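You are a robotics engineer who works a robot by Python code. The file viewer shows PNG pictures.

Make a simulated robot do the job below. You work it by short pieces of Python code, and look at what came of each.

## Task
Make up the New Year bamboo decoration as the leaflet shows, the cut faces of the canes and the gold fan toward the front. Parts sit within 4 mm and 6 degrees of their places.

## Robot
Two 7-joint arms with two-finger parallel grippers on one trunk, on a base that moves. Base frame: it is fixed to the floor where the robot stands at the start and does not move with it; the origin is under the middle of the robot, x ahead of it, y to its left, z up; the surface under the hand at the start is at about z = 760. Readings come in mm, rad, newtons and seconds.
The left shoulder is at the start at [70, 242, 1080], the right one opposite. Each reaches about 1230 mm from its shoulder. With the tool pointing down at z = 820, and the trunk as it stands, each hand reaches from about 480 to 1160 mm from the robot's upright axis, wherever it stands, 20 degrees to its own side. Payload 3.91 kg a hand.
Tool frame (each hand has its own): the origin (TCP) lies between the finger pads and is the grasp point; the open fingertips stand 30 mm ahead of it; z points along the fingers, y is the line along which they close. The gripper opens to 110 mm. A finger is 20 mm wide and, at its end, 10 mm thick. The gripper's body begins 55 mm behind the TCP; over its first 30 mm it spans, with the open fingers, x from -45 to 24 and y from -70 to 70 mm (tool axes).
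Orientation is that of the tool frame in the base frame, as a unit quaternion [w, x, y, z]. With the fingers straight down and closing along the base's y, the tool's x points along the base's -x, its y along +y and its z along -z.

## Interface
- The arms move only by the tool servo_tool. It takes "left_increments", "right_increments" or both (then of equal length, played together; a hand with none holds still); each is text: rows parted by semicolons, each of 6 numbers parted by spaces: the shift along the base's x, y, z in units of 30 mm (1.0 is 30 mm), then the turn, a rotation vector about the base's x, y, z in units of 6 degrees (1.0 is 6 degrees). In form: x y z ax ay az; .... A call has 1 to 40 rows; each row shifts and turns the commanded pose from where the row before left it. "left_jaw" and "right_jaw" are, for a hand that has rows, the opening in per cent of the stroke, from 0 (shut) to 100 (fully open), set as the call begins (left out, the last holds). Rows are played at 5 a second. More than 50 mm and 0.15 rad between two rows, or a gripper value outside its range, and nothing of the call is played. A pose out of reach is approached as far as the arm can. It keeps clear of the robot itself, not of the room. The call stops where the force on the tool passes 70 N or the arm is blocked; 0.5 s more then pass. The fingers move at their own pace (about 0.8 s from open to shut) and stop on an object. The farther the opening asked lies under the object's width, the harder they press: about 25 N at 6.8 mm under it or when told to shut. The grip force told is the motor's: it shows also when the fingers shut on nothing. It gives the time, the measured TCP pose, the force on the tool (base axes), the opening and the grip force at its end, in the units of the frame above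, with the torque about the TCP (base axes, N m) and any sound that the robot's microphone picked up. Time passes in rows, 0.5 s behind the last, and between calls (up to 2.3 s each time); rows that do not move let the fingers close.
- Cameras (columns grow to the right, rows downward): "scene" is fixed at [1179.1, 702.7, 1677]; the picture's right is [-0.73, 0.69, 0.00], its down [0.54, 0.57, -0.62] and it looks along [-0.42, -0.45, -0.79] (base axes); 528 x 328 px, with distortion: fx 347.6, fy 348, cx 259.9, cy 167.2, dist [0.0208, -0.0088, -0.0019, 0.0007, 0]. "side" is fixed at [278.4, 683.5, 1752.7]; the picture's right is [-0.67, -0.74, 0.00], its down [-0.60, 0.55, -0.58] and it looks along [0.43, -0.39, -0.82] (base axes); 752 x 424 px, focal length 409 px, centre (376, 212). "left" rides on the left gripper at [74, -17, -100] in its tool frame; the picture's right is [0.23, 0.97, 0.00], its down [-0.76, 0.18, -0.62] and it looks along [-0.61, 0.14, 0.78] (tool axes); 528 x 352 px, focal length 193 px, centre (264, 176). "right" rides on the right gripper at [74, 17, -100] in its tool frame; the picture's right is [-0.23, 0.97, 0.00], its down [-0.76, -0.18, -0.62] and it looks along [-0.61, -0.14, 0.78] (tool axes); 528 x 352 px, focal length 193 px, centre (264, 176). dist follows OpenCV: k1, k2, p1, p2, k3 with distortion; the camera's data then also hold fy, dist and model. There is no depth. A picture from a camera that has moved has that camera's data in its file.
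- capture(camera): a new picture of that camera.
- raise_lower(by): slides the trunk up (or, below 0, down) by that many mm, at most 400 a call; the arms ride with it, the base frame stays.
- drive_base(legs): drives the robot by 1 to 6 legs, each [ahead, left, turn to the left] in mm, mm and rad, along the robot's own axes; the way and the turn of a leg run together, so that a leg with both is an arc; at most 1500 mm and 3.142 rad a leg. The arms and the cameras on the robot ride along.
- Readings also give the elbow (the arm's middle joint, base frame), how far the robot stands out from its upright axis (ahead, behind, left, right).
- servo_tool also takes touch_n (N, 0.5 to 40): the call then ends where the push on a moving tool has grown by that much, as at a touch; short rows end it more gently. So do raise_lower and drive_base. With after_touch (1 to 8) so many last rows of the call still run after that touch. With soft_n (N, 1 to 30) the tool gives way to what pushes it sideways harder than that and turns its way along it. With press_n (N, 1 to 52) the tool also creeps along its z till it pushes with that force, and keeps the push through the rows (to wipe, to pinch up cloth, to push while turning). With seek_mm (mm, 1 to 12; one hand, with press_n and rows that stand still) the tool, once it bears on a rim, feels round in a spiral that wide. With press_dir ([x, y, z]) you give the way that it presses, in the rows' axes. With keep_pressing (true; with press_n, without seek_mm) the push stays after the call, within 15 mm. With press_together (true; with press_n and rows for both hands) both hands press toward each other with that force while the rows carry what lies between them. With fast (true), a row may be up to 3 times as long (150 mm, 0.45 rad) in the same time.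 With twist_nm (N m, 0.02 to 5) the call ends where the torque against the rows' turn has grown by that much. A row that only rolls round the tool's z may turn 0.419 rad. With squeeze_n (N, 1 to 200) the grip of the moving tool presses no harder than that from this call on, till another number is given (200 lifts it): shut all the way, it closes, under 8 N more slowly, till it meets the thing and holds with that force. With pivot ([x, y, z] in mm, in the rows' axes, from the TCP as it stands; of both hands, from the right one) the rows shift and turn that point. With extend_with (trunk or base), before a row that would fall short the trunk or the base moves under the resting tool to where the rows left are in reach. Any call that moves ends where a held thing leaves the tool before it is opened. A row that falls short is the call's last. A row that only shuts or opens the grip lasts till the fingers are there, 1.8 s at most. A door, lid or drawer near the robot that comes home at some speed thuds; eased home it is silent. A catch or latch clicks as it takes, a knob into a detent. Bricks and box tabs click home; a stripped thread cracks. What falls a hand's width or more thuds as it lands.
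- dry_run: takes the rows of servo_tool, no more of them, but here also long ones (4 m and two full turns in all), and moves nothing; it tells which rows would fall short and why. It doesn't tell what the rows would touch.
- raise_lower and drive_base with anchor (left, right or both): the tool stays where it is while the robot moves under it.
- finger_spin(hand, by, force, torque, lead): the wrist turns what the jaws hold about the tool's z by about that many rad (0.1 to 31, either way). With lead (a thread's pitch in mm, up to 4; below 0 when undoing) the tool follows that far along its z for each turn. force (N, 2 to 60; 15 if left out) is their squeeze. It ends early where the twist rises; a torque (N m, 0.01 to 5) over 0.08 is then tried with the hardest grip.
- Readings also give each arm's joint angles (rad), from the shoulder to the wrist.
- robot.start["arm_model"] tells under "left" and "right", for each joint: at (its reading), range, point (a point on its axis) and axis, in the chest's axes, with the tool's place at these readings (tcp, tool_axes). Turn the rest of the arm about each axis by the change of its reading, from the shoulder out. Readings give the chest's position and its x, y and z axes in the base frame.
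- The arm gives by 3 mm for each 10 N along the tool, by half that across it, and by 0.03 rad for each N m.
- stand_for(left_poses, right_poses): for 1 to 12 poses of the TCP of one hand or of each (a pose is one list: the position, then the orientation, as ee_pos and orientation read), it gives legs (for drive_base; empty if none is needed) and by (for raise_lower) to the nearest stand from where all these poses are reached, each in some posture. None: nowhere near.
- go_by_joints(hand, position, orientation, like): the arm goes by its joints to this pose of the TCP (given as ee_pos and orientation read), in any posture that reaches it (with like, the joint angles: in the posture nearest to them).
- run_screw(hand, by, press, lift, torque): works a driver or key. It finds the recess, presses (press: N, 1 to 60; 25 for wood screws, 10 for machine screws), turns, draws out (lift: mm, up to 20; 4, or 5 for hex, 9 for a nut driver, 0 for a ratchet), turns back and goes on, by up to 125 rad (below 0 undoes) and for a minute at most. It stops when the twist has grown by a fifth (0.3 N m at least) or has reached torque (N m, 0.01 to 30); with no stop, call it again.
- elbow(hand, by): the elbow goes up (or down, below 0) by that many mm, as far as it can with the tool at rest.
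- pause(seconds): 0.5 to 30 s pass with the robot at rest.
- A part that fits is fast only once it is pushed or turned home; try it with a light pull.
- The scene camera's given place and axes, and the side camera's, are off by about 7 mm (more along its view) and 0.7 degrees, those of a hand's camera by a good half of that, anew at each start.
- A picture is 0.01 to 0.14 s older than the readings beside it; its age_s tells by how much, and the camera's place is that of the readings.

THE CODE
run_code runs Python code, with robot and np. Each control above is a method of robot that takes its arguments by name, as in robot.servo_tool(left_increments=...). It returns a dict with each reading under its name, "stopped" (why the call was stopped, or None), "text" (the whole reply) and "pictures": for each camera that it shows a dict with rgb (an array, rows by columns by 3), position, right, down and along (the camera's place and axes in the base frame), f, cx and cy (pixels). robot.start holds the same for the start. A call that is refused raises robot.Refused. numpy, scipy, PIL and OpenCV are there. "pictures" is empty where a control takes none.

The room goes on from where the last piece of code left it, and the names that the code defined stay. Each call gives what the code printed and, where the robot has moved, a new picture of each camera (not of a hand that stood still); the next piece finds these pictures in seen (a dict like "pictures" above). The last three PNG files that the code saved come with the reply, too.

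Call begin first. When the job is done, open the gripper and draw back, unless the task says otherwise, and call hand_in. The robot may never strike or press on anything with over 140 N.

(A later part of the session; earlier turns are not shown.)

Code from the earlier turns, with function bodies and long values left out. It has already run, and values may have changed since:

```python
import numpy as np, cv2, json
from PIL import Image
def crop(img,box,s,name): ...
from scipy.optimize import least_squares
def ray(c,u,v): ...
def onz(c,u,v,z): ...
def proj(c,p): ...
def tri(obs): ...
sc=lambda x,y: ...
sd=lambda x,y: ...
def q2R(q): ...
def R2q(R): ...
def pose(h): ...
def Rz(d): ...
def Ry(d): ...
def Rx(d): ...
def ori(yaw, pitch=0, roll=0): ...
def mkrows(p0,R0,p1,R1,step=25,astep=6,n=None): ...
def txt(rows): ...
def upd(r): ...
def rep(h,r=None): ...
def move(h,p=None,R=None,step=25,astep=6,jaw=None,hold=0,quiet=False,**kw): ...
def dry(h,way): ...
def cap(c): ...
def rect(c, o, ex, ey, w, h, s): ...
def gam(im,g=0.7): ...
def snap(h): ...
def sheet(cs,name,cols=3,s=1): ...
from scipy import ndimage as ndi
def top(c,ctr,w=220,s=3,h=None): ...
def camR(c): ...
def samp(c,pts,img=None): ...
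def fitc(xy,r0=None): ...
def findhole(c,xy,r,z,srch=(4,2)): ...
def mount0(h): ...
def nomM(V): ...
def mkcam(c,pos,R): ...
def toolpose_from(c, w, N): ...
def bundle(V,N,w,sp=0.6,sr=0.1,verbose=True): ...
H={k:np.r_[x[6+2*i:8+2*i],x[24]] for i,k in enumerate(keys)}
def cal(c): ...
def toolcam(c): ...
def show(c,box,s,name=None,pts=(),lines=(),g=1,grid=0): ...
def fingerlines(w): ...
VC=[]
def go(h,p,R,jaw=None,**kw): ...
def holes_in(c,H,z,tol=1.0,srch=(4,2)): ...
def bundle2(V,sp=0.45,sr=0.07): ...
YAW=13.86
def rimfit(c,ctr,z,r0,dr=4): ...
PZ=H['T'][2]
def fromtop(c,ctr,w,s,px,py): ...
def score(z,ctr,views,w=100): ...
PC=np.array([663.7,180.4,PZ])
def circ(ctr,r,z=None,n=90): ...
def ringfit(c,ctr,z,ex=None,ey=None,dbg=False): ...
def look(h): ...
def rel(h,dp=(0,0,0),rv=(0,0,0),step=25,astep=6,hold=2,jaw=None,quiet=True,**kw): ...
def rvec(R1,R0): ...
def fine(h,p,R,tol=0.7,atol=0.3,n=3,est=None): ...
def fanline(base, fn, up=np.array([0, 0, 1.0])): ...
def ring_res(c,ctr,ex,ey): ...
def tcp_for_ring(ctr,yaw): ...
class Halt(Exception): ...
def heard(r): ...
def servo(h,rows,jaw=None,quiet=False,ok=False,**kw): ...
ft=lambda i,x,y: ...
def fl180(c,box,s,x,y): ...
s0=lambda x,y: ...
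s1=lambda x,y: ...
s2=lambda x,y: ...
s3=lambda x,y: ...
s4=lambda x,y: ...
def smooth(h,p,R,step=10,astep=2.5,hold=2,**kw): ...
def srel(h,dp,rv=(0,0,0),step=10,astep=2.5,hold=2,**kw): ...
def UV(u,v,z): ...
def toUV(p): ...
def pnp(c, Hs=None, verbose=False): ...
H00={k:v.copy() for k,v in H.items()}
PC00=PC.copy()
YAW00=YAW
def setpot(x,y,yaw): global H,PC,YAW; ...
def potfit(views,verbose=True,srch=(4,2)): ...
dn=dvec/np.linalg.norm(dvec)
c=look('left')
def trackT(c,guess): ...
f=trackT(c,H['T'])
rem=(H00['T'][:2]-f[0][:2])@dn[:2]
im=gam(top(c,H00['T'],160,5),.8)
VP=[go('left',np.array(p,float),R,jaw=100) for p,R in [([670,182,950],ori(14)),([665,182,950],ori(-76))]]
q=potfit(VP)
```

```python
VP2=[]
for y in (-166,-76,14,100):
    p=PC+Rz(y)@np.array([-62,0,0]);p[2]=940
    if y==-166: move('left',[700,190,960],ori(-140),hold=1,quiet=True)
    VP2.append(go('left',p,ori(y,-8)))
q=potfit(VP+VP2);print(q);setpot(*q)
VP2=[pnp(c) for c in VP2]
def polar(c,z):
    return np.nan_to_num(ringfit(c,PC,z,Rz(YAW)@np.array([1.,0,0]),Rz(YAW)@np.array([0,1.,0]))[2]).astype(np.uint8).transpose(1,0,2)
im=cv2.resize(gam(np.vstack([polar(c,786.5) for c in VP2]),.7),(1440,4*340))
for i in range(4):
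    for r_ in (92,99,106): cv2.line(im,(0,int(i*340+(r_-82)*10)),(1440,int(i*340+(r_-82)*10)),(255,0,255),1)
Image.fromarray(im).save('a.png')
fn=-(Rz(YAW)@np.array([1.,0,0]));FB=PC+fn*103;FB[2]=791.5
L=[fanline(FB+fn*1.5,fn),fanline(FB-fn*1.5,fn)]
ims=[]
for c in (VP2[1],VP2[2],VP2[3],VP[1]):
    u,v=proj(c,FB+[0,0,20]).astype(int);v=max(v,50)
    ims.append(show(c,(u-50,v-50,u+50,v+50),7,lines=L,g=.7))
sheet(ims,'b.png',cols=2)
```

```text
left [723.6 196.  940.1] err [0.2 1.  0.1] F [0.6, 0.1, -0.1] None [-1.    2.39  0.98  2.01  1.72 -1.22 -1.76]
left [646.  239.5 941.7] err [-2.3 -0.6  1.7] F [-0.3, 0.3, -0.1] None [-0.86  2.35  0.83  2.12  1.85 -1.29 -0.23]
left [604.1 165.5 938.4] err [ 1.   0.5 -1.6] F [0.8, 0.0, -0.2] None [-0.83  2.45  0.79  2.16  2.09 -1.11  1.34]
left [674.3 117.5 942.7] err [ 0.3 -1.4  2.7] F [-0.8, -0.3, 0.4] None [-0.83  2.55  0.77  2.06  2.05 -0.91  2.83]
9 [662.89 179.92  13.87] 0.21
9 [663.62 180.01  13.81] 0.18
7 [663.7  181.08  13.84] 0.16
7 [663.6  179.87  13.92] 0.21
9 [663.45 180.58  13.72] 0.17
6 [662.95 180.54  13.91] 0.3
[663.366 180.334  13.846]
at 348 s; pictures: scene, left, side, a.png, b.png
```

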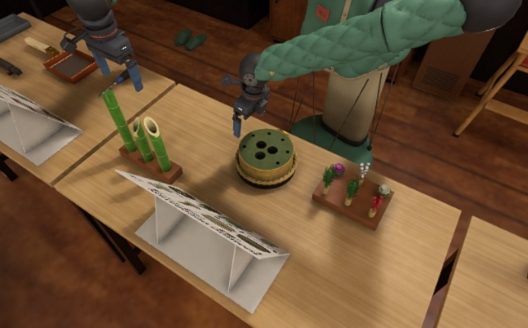

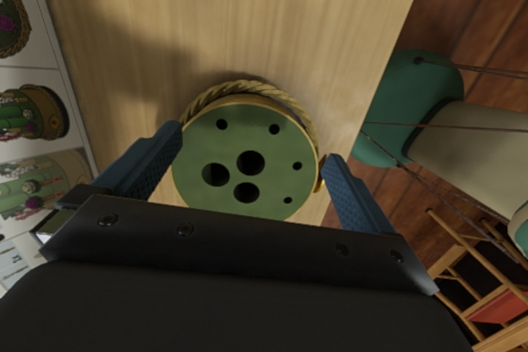

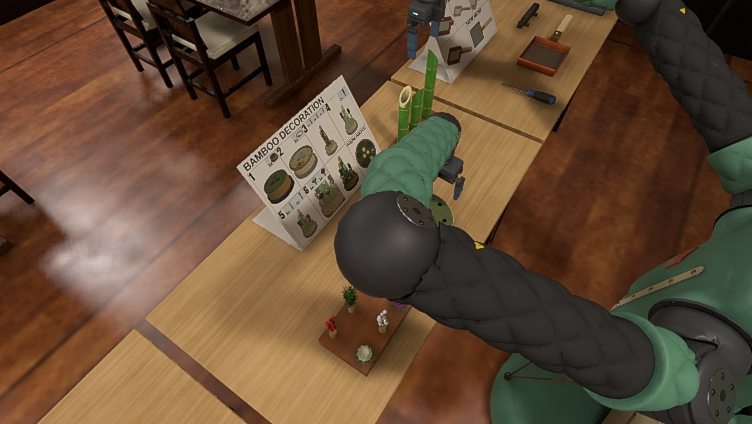

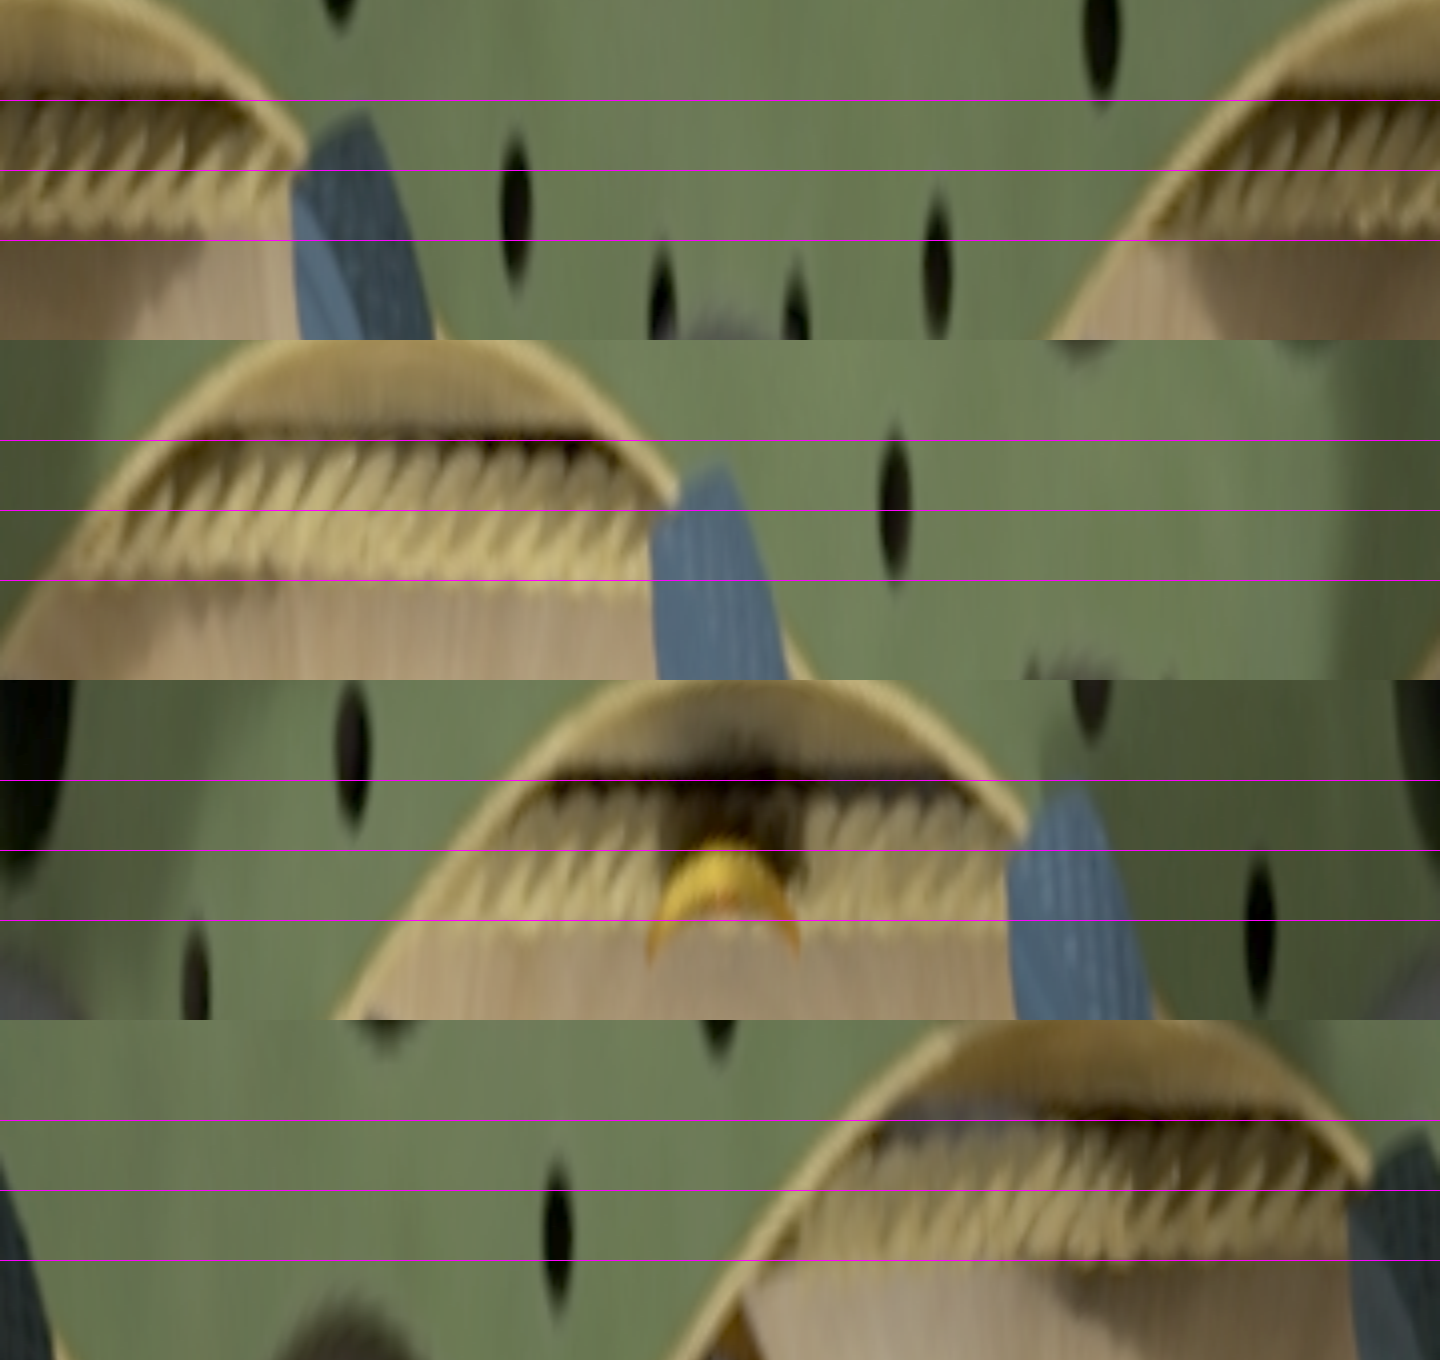

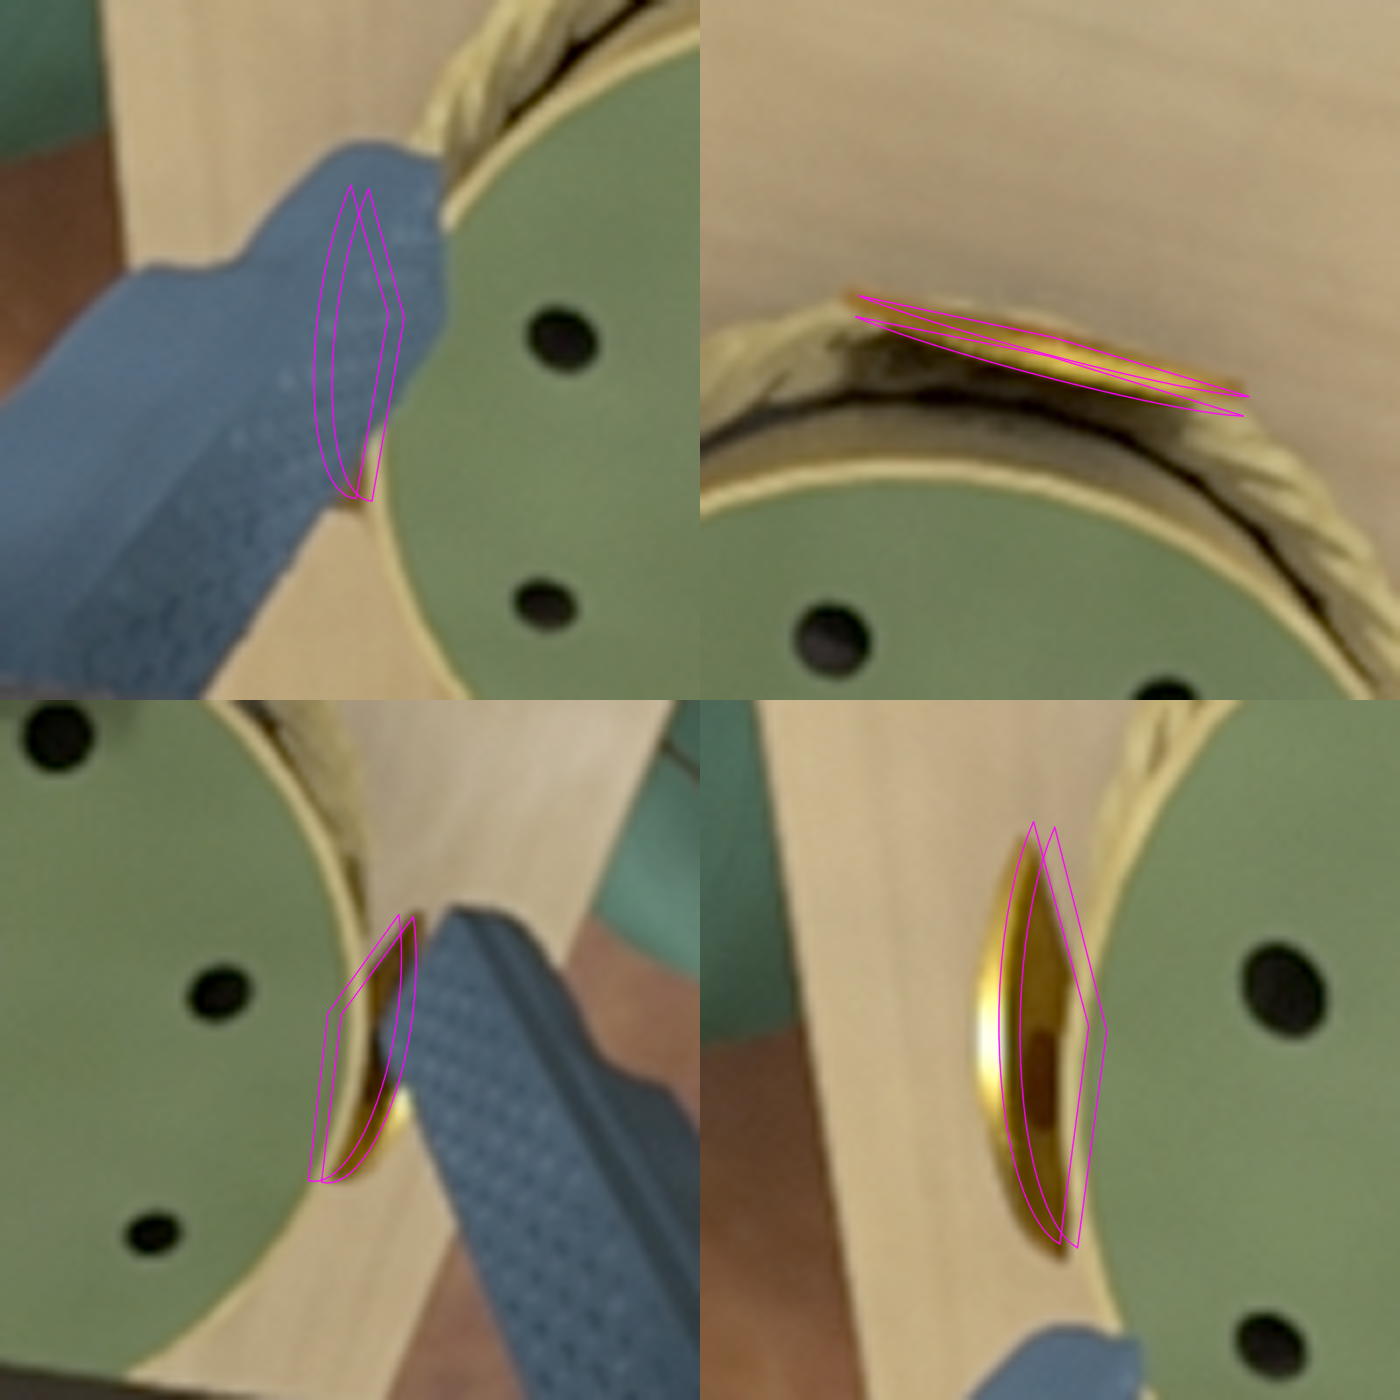

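```python
move('left',[660,200,1050],ori(40),hold=0,quiet=True)
move('left',[560,540,1060],ori(14),hold=2)
VC=[cal(c) for c in VC]
BX=[(170,50,330,220),(170,0,350,210),(190,75,330,200),(170,25,330,155),(200,0,300,180),(190,25,365,135)]
IV=[0,2,3,4,5,6]
ims=[show(VC[i],b,5,g=.8)[::-1,::-1] for i,b in zip(IV,BX)]
def paste(ims,name,W=1800):
    x=y=hh=0;pos=[]
    for im in ims:
        if x+im.shape[1]>W: x=0;y+=hh;hh=0
        pos.append((x,y));x+=im.shape[1];hh=max(hh,im.shape[0])
    out=np.zeros((y+hh,max(p[0]+im.shape[1] for p,im in zip(pos,ims)),3),np.uint8)
    for (x,y),im in zip(pos,ims): out[y:y+im.shape[0],x:x+im.shape[1]]=im
    Image.fromarray(out).save(name);return pos
print(paste(ims[:2],'a.png'),paste(ims[2:],'b.png',1500))
```

```text
left t=355.1 pos [ 556.5  542.8 1058.4] F [0.4, -0.4, 1.6] T [-0.01, -0.01, 0.01] w 109.9 g 0.0 stop: None
   err [-3.5  2.8 -1.6] rot [-0.114 -0.014  0.009]
[(0, 0), (800, 0)] [(0, 0), (700, 0), (0, 650), (500, 650)]
at 355 s; pictures: scene, left, side, a.png, b.png
```

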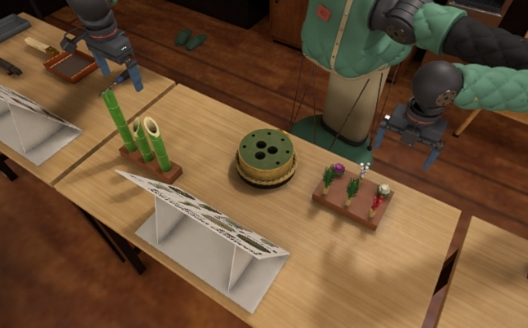

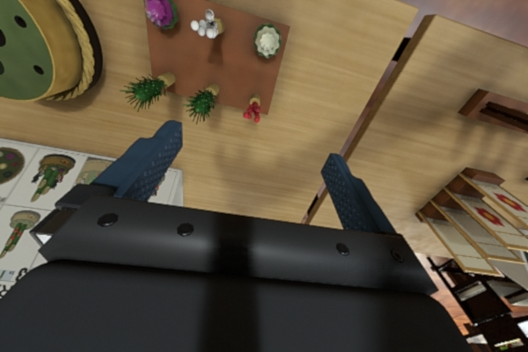

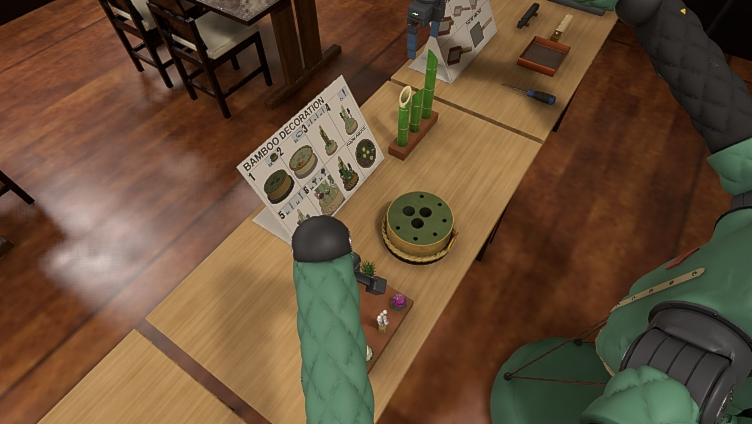

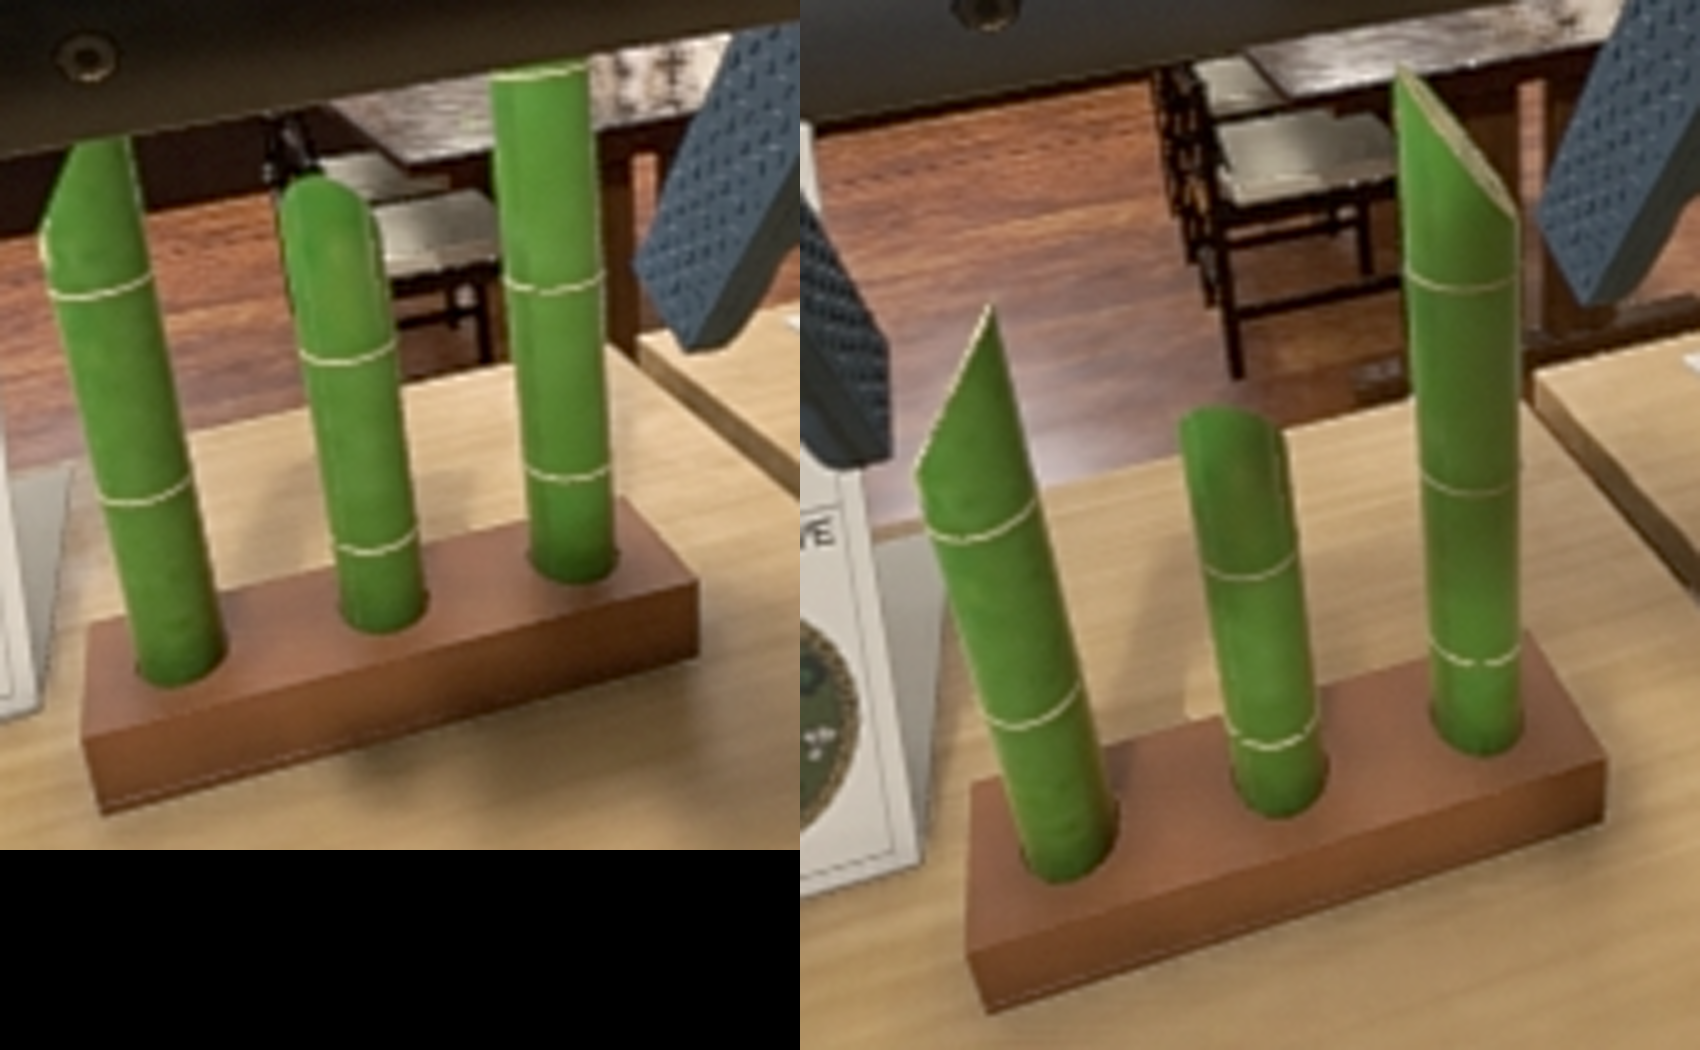

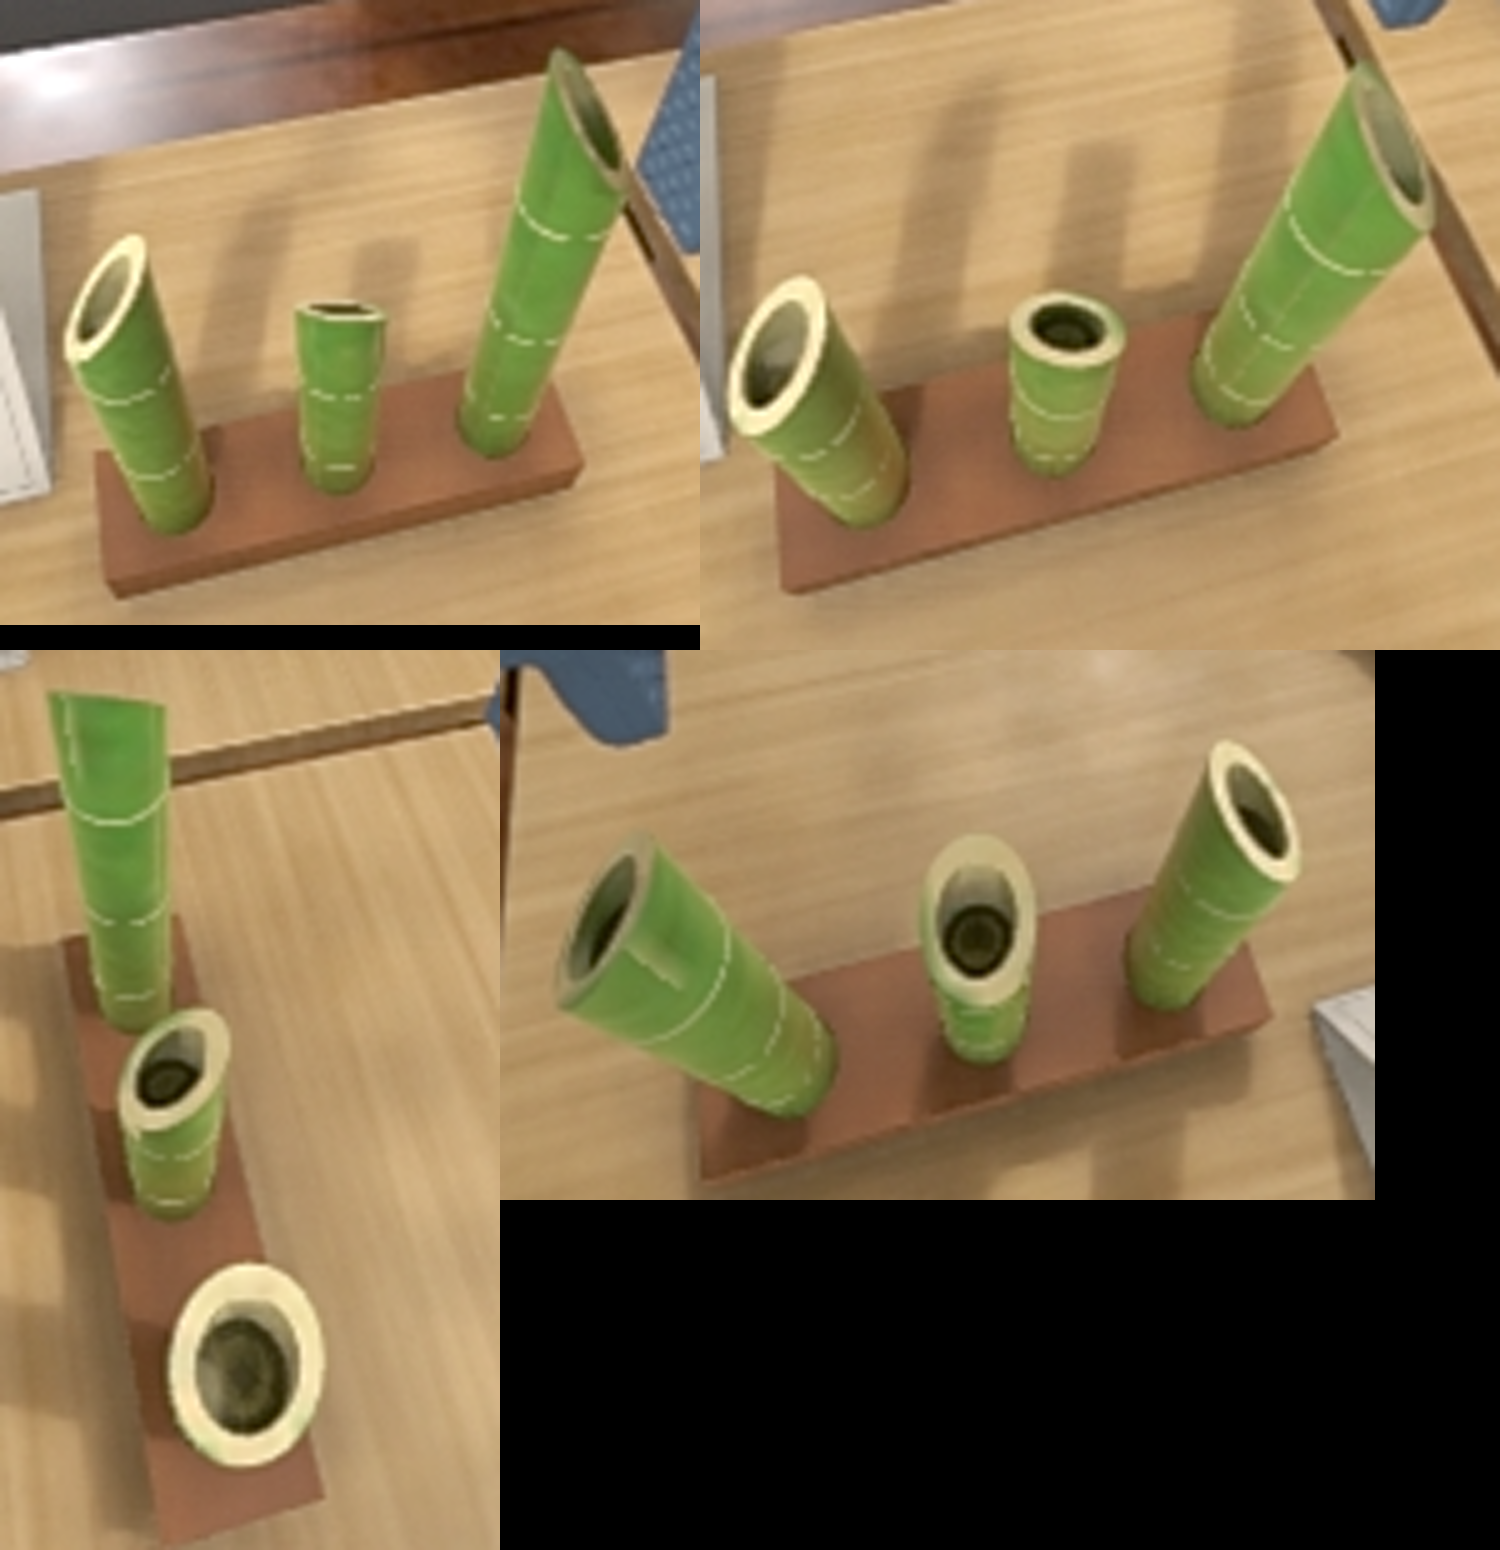

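```python
def green(c):
    im=c['rgb'].astype(np.float32);return (im[...,1]-.5*im[...,0]-.5*im[...,2])/(im.sum(2)+30)
def caneframe(q):
    # q: x,y,z (centre of cut), tx,ty (deg lean), phi, r, slope(deg)
    a=np.array([np.tan(np.radians(q[3])),np.tan(np.radians(q[4])),1.]);a/=np.linalg.norm(a)
    f=np.array([np.cos(np.radians(q[5])),np.sin(np.radians(q[5])),0]);f-=a*(f@a);f/=np.linalg.norm(f)
    return np.array(q[:3]),a,f,np.cross(a,f)
def canecont(q,cpos,L,na=17,nl=14):
    o,a,f,g=caneframe(q);r=q[6];k=np.tan(np.radians(q[7]))
    d=cpos-o;dx,dy=d@f,d@g;t0=np.arctan2(dy,dx);dt=np.arccos(min(r/np.hypot(dx,dy),.99))
    def pt(t,s): return o+r*np.cos(t)*f+r*np.sin(t)*g+a*s
    top_=lambda t:-r*np.cos(t)*k
    arc=np.array([pt(t,top_(t)) for t in np.linspace(t0-dt,t0+dt,na)])
    l1=np.array([pt(t0-dt,s) for s in np.linspace(-L,top_(t0-dt)-3,nl)]);l2=np.array([pt(t0+dt,s) for s in np.linspace(top_(t0+dt)-3,-L,nl)])
    return l1,arc,l2
def caneell(q,r=None):
    o,a,f,g=caneframe(q);r=r or q[6];k=np.tan(np.radians(q[7]));t=np.linspace(0,2*np.pi,49)
    return o+r*np.outer(np.cos(t),f-k*a)+r*np.outer(np.sin(t),g)
def canefit(q,views,L,free=range(8),srch=(6,4,2.5,1.5),verbose=True,prior=None):
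    q=np.array(q,float);free=list(free);G=[green(c).astype(np.float32) for c in views]
    for sr in srch:
        obs=[]
        for c,g in zip(views,G):
            parts=[proj(c,p) for p in canecont(q,c['position'],L)]
            ctr=np.vstack(parts).mean(0);o=[]
            for uv in parts:
                t=np.gradient(uv,axis=0);n=np.stack([t[:,1],-t[:,0]],1);n/=np.linalg.norm(n,axis=1)[:,None]+1e-9
                o.append(n)
            sg=np.sign(((parts[0]-ctr)*o[0]).sum()+((parts[2]-ctr)*o[2]).sum())
            uv=np.vstack(parts);n=np.vstack(o)*sg
            s=np.arange(-sr-1,sr+1.01,.1);xy=(uv[:,None]+s[None,:,None]*n[:,None]).astype(np.float32)
            v=cv2.remap(g,xy[...,0],xy[...,1],cv2.INTER_LINEAR,borderValue=np.nan)
            ok=~np.isnan(v).any(1);v=np.nan_to_num(v)
            d=-ndi.gaussian_filter1d(v,6,axis=1,order=1,mode='nearest')[:,10:-10];k=d.argmax(1)
            ok&=(d.max(1)>0.0035)&(k>0)&(k<d.shape[1]-1)
            obs.append((uv+n*s[10:-10][k][:,None],n,ok))
        def f(x):
            qq=q.copy();qq[free]=x
            res=[(((np.vstack([proj(c,p) for p in canecont(qq,c['position'],L)])-e)*n).sum(1))[ok] for c,(e,n,ok) in zip(views,obs)]
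            if prior is not None: res.append(prior(qq))
            return np.concatenate(res)
        s=least_squares(f,q[free],loss='cauchy',f_scale=max(.4,sr/5));q[free]=s.x
    if verbose: print(q.round(2),'n',[int(o[2].sum()) for o in obs],'med',np.median(np.abs(s.fun)).round(2))
    return q
cv=lambda j,x,y:fl180(VC[IV[j]],BX[j],5,x-[0,800,0,700,0,500][j],y-[0,0,0,0,650,650][j])
Q={}
for n,o,ph in [('M',[cv(2,106,298),cv(3,779,356),cv(4,247,1362),cv(5,1254,810)],105),('S',[cv(2,341,312),cv(3,1067,329),cv(4,175,1070),cv(5,978,920)],30),('T',[cv(1,1458,143),cv(2,587,120),cv(3,1392,146),cv(5,606,920)],-95)]:
    p,e=tri(o);print(n,p,e)
    Q[n]=canefit([*p,0,0,ph,16,55],[VC[i] for i in IV],p[2]-810)
ims=[show(VC[i],b,5,g=.8,lines=[l for q in Q.values() for l in (caneell(q),*canecont(q,VC[i]['position'],q[2]-790))])[::-1,::-1] for i,b in zip(IV,BX)]
paste(ims[:2],'a.png'),paste(ims[2:],'b.png',1500)
```

```text
M [927.523 -15.351 988.64 ] [1.8, 1.3, 1.0, 3.0]
[925.29 -13.95 980.5    0.23  -0.12  75.    15.29  59.93] n [35, 44, 29, 21, 0, 19] med 0.25
S [945.454 -89.964 947.57 ] [1.3, 1.6, 0.4, 3.0]
[945.73 -88.99 948.25  -3.08  -0.29  -5.47  16.04  58.38] n [40, 44, 32, 21, 16, 7] med 0.26
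T [ 965.365 -165.197 1033.284] [0.5, 1.9, 1.5, 2.5]
[ 963.83 -164.77 1033.94   -1.32    0.42  -97.96   15.85   56.88] n [20, 35, 37, 24, 41, 15] med 0.29
at 355 s; pictures: a.png, b.png
```

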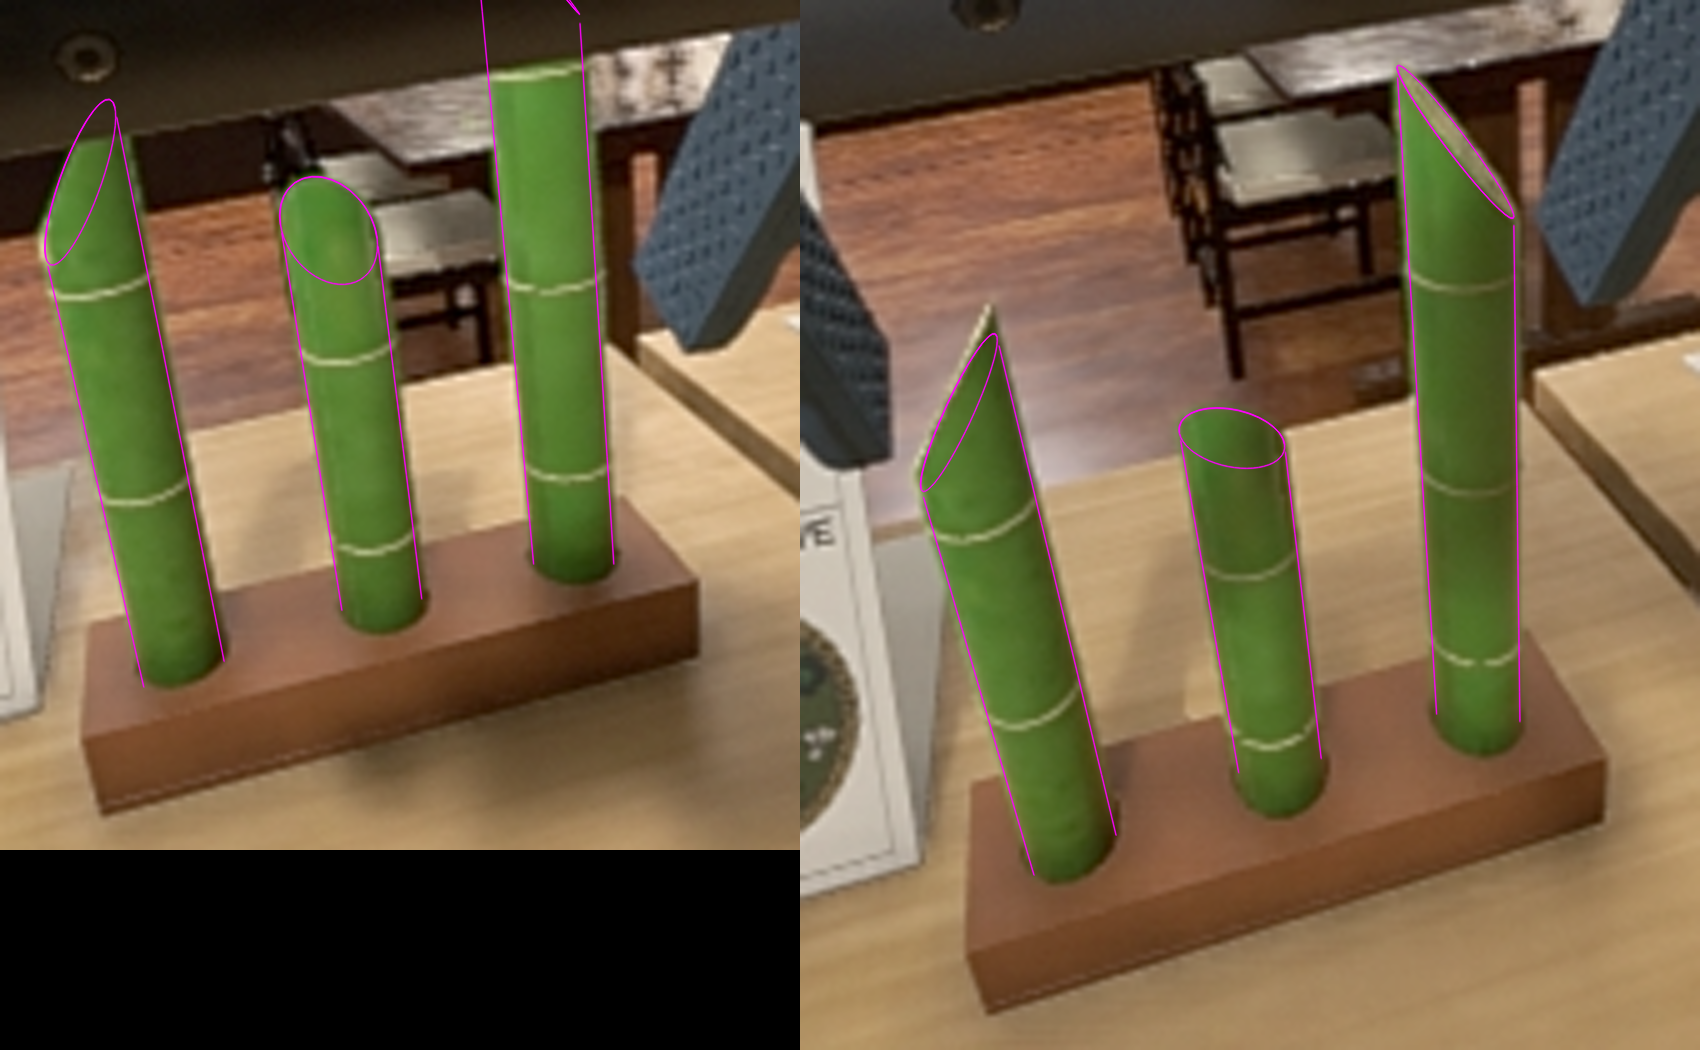

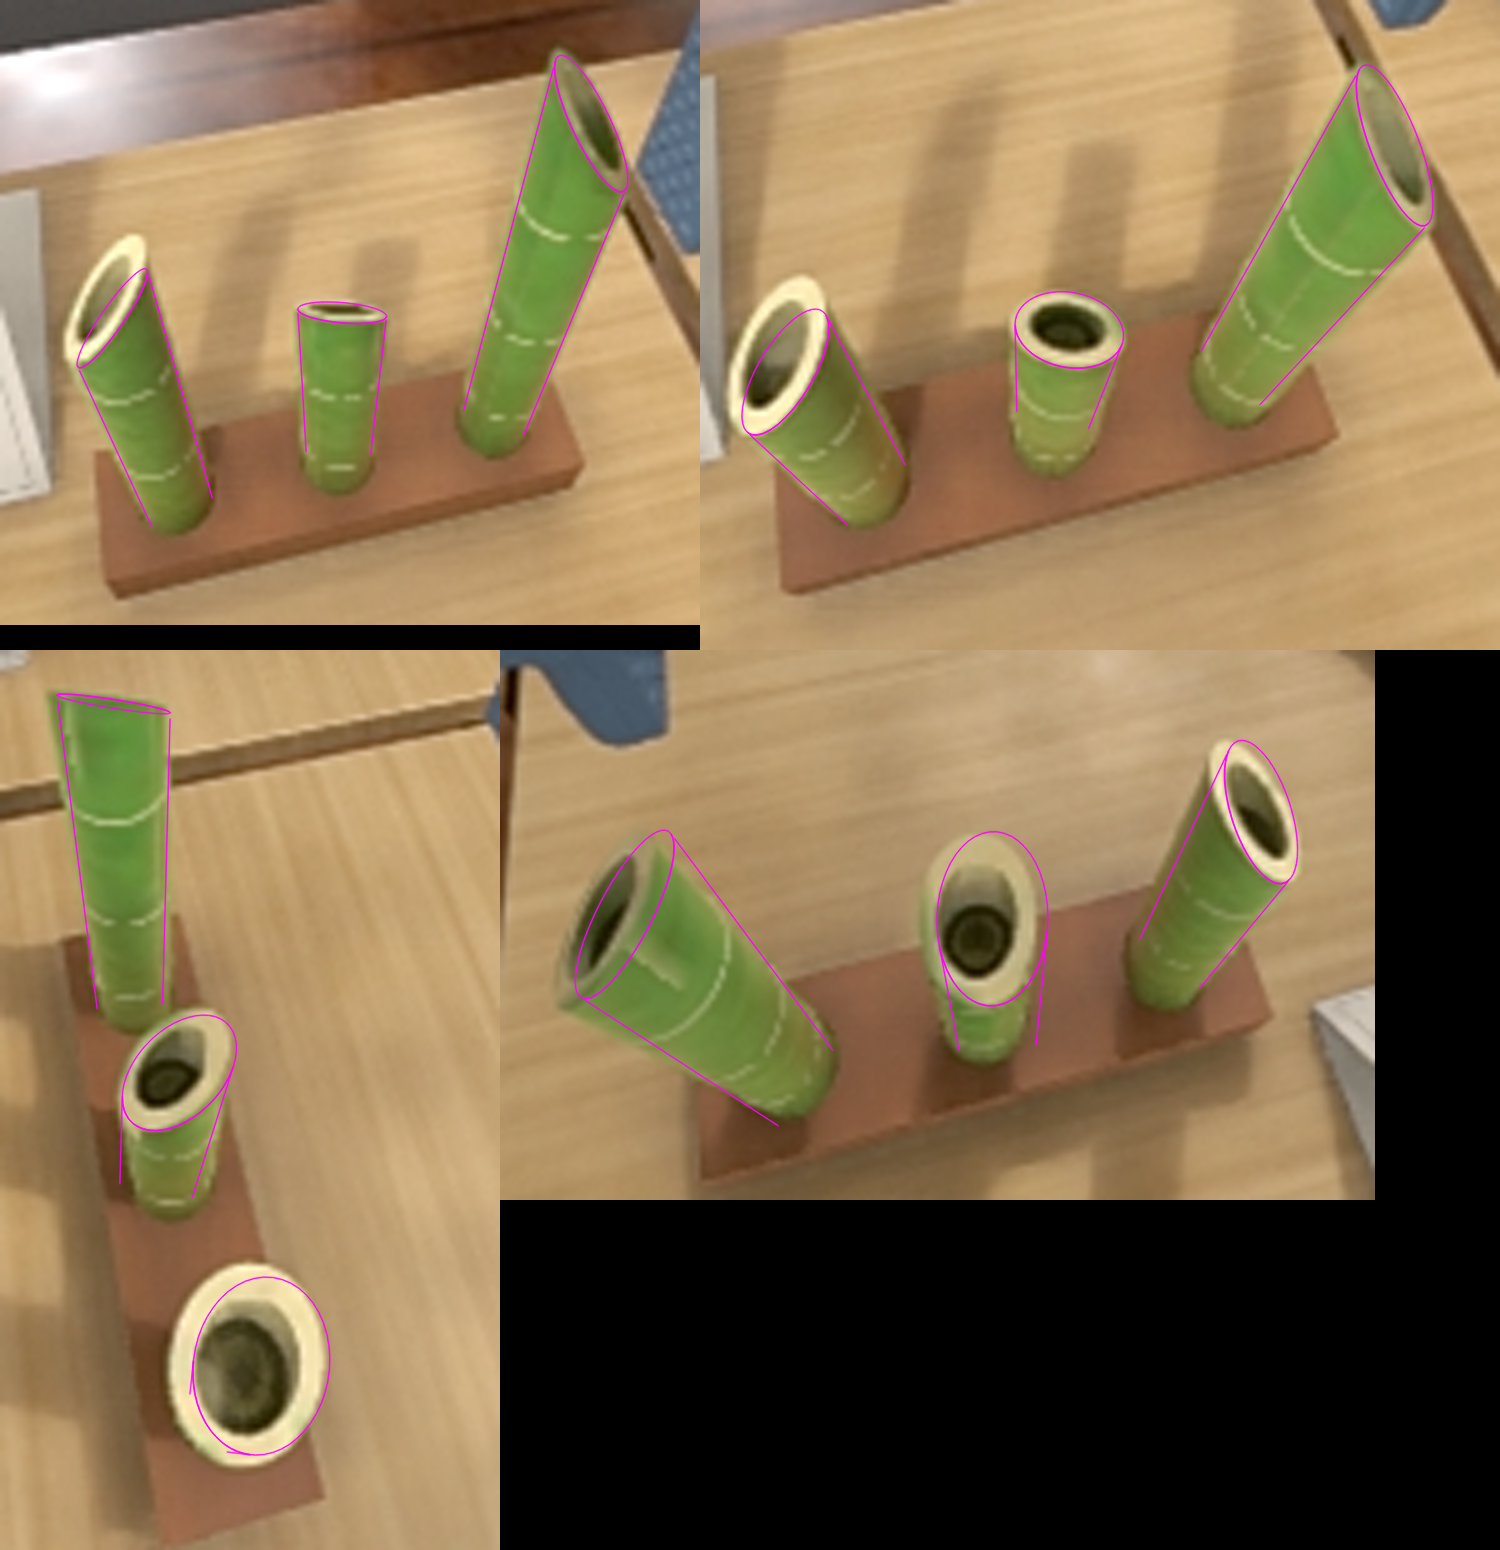

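```python
way=[([930,-70,1150],ori(-100,0)),([900,-60,1150],ori(-30,0)),([830,-110,1060],ori(14,25)),([840,-20,980],ori(-30,35)),([850,-210,980],ori(55,35)),([830,-118,940],ori(14,45))]
VC2=[]
for i,(p,R) in enumerate(way):
    if i==4: move('right',[800,-120,990],ori(14,35),quiet=True)
    VC2.append(go('right',np.array(p,float),R))
sheet([gam(c['rgb'][::-1,::-1],.8) for c in VC2],'a.png')
Q['M'][2]=988;Q['M'][5]=100;Q['M'][:2]=[927.5,-15.3]
for n in Q:
    q=Q[n].copy();q[3:5]=0;q[6]=16;q[7]=57.5
    Q[n]=canefit(q,VC[:6]+VC2,q[2]-815,free=[0,1,2,5,6,7],srch=(4,3,2,1.5))
    canefit(Q[n],VC[:6]+VC2,q[2]-815,srch=(2,1.5))
```

```text
right [ 929.3  -69.5 1150.4] err [-0.7  0.5  0.4] F [0.0, -0.1, 0.2] None [ 1.92  0.38 -1.65  1.18 -1.29  1.73 -0.58]
right [ 901.1  -59.9 1150.7] err [1.1 0.1 0.7] F [-0.2, 0.3, -0.5] None [ 1.88  0.4  -1.56  1.27 -1.34  1.78 -1.72]
right [ 830.7 -109.8 1060.3] err [0.7 0.2 0.3] F [0.4, 0.1, -0.3] None [ 1.81  0.7  -1.58  1.81 -1.7   1.39 -2.25]
right [840.3 -20.8 978.9] err [ 0.3 -0.8 -1.1] F [0.0, -0.3, -0.9] None [ 1.77  0.44 -1.7   1.76 -2.    1.65 -1.32]
right [ 840.  -191.9  981.8] err [-10.   18.1   1.8] F [-1.0, -0.2, 0.3] None [ 1.69  0.91 -1.61  1.84 -1.57  0.99 -3.  ]
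right [ 829.4 -117.4  940.9] err [-0.6  0.6  0.9] F [0.2, -0.6, 0.0] None [ 1.64  0.8  -1.66  2.   -2.25  1.1  -2.  ]
[925.95 -13.98 976.93   0.     0.    71.4   15.91  62.62] n [33, 15, 41, 27, 19, 0, 14, 19, 31, 25, 18, 19] med 0.58
[926.   -14.14 974.43   0.59  -0.21  66.22  15.81  63.41] n [34, 17, 43, 29, 20, 0, 13, 20, 33, 24, 15, 12] med 0.46
[944.51 -89.41 947.46   0.     0.    -6.45  15.86  58.25] n [40, 18, 44, 36, 19, 12, 10, 35, 41, 39, 30, 29] med 0.42
[944.29 -89.21 948.5   -0.4    0.24  -5.83  15.67  57.73] n [38, 17, 44, 35, 18, 13, 11, 35, 41, 40, 36, 27] med 0.4
[ 964.91 -165.76 1031.09    0.      0.    -97.59   15.46   56.32] n [19, 12, 40, 37, 27, 41, 36, 40, 36, 19, 21, 18] med 0.38
[ 964.44 -165.26 1031.81   -0.34    0.29  -97.2    15.53   56.51] n [20, 12, 39, 37, 27, 39, 38, 40, 37, 18, 21, 18] med 0.36
at 375 s; pictures: scene, right, side, a.png
```

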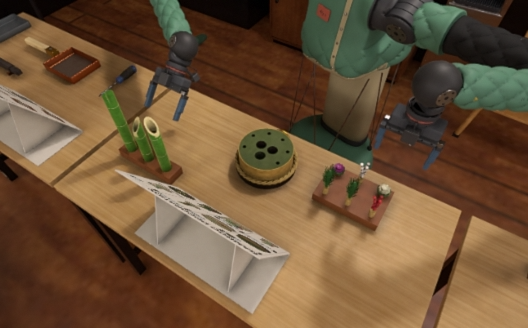

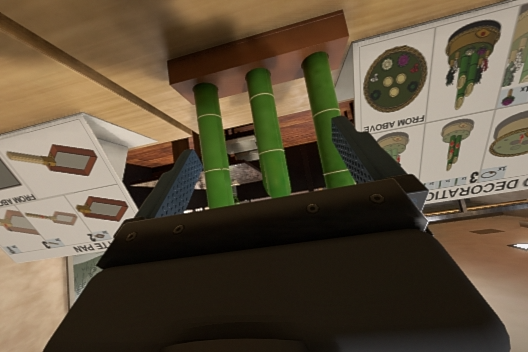

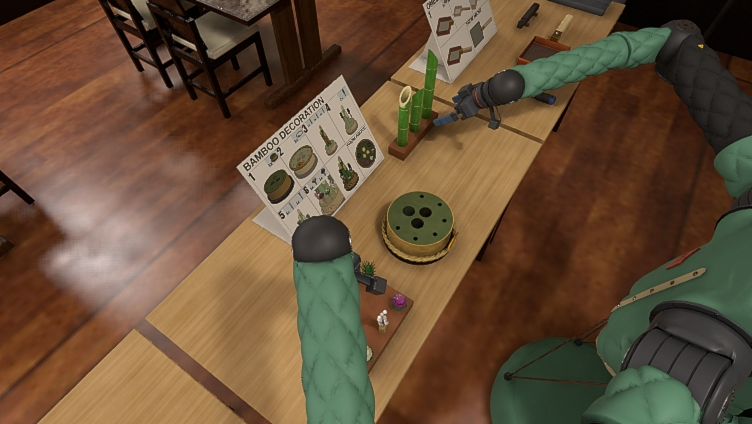

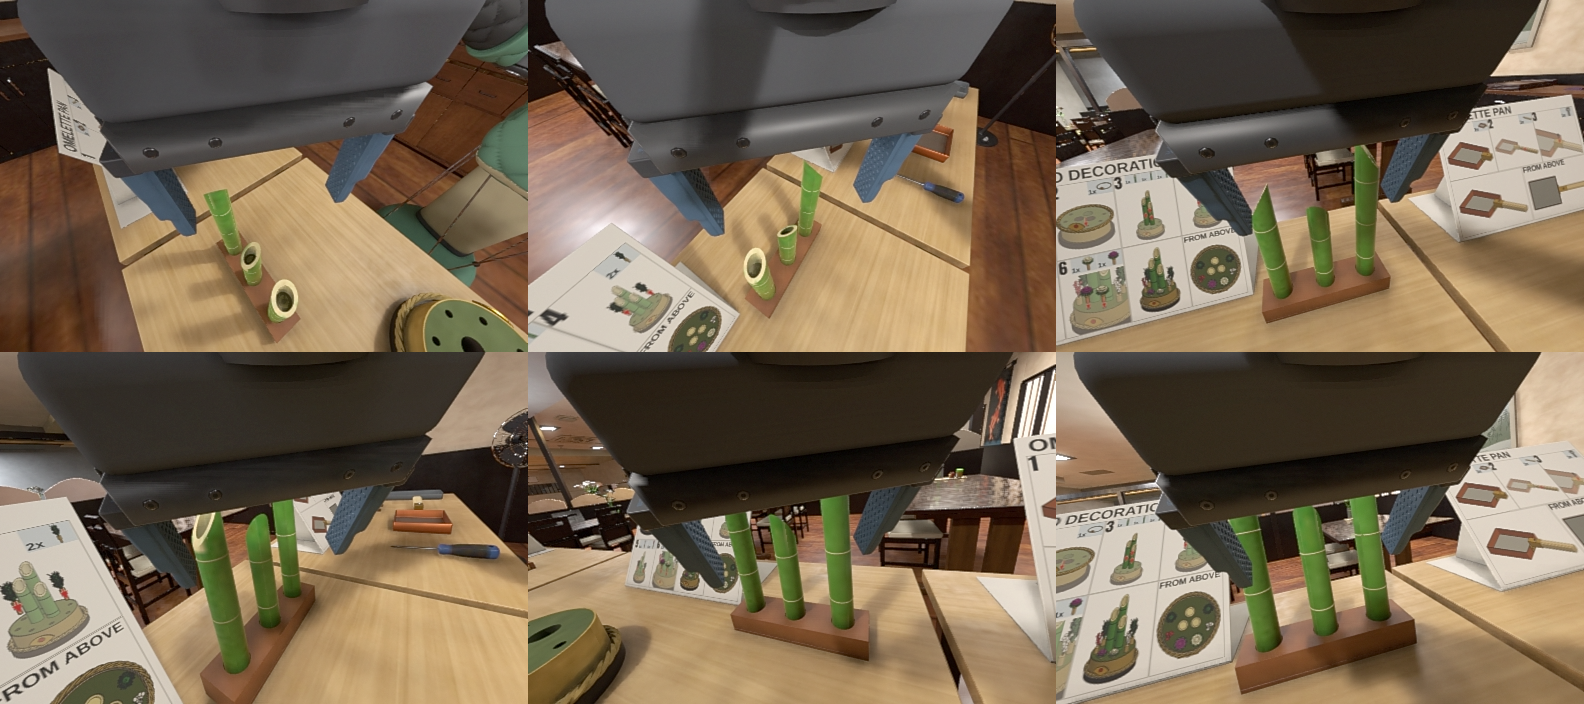

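```python
Rs=ori(YAW,62)
G=np.array([944.4,-89.3,895]);tS=G-10*Rs[:,2]
uh=Rz(YAW)@np.array([1.,0,0]);vh=Rz(YAW)@np.array([0,1.,0]);zh=np.array([0,0,1.])
off=tS-G
way=[(tS-70*uh,Rs),(tS,Rs),(tS+50*zh,Rs),(tS+50*zh-80*uh,Rs),(np.r_[H['S'][:2],1010]+off,Rs),(np.r_[H['S'][:2],905]+off,Rs),(np.r_[H['S'][:2],905]+off-70*uh,Rs)]
dry('right',way)
move('right',*way[0],jaw=46,hold=3,step=15)
c=fine('right',*way[0],n=1)
q=canefit(Q['S'],[c],130,free=[1],srch=(3,2))
r=rel('right',uh*70,step=7,touch_n=4);rep('right')
assert not r['stopped']
c=fine('right',*way[1],n=2)
q=canefit(Q['S'],[c],130,free=[0,1],srch=(3,2))
show(c,(130,0,400,240),4,'a.png',g=.7,lines=canecont(Q['S'],c['position'],150))
```

```text
every row is in reach
right t=377.4 pos [ 868.7 -106.4  897.7] F [-0.9, 0.0, 0.1] T [0.01, 0.05, 0.01] w 51.0 g 0.1 stop: None
   err [ 0.839  1.765 -1.995] rot [ 0.203  0.216 -0.176]
fine right at [ 867.  -107.5  900.4] err [ 0.86 -0.68 -0.75] [0.15 0.05 0.13] it 1
[944.51 -90.44 947.46   0.     0.    -6.45  15.86  58.25] n [19] med 0.17
right t=382.7 pos [933.3 -90.9 901. ] F [-1.0, -0.3, 0.0] T [-0.01, 0.0, 0.0] w 51.0 g 0.1 stop: None
fine right at [936.7 -92.1 900.5] err [-0.91  0.71 -0.77] [0.06 0.07 0.13] it 2
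[944.41 -91.15 947.46   0.     0.    -6.45  15.86  58.25] n [19] med 0.1
at 386 s; pictures: scene, right, side, a.png
```

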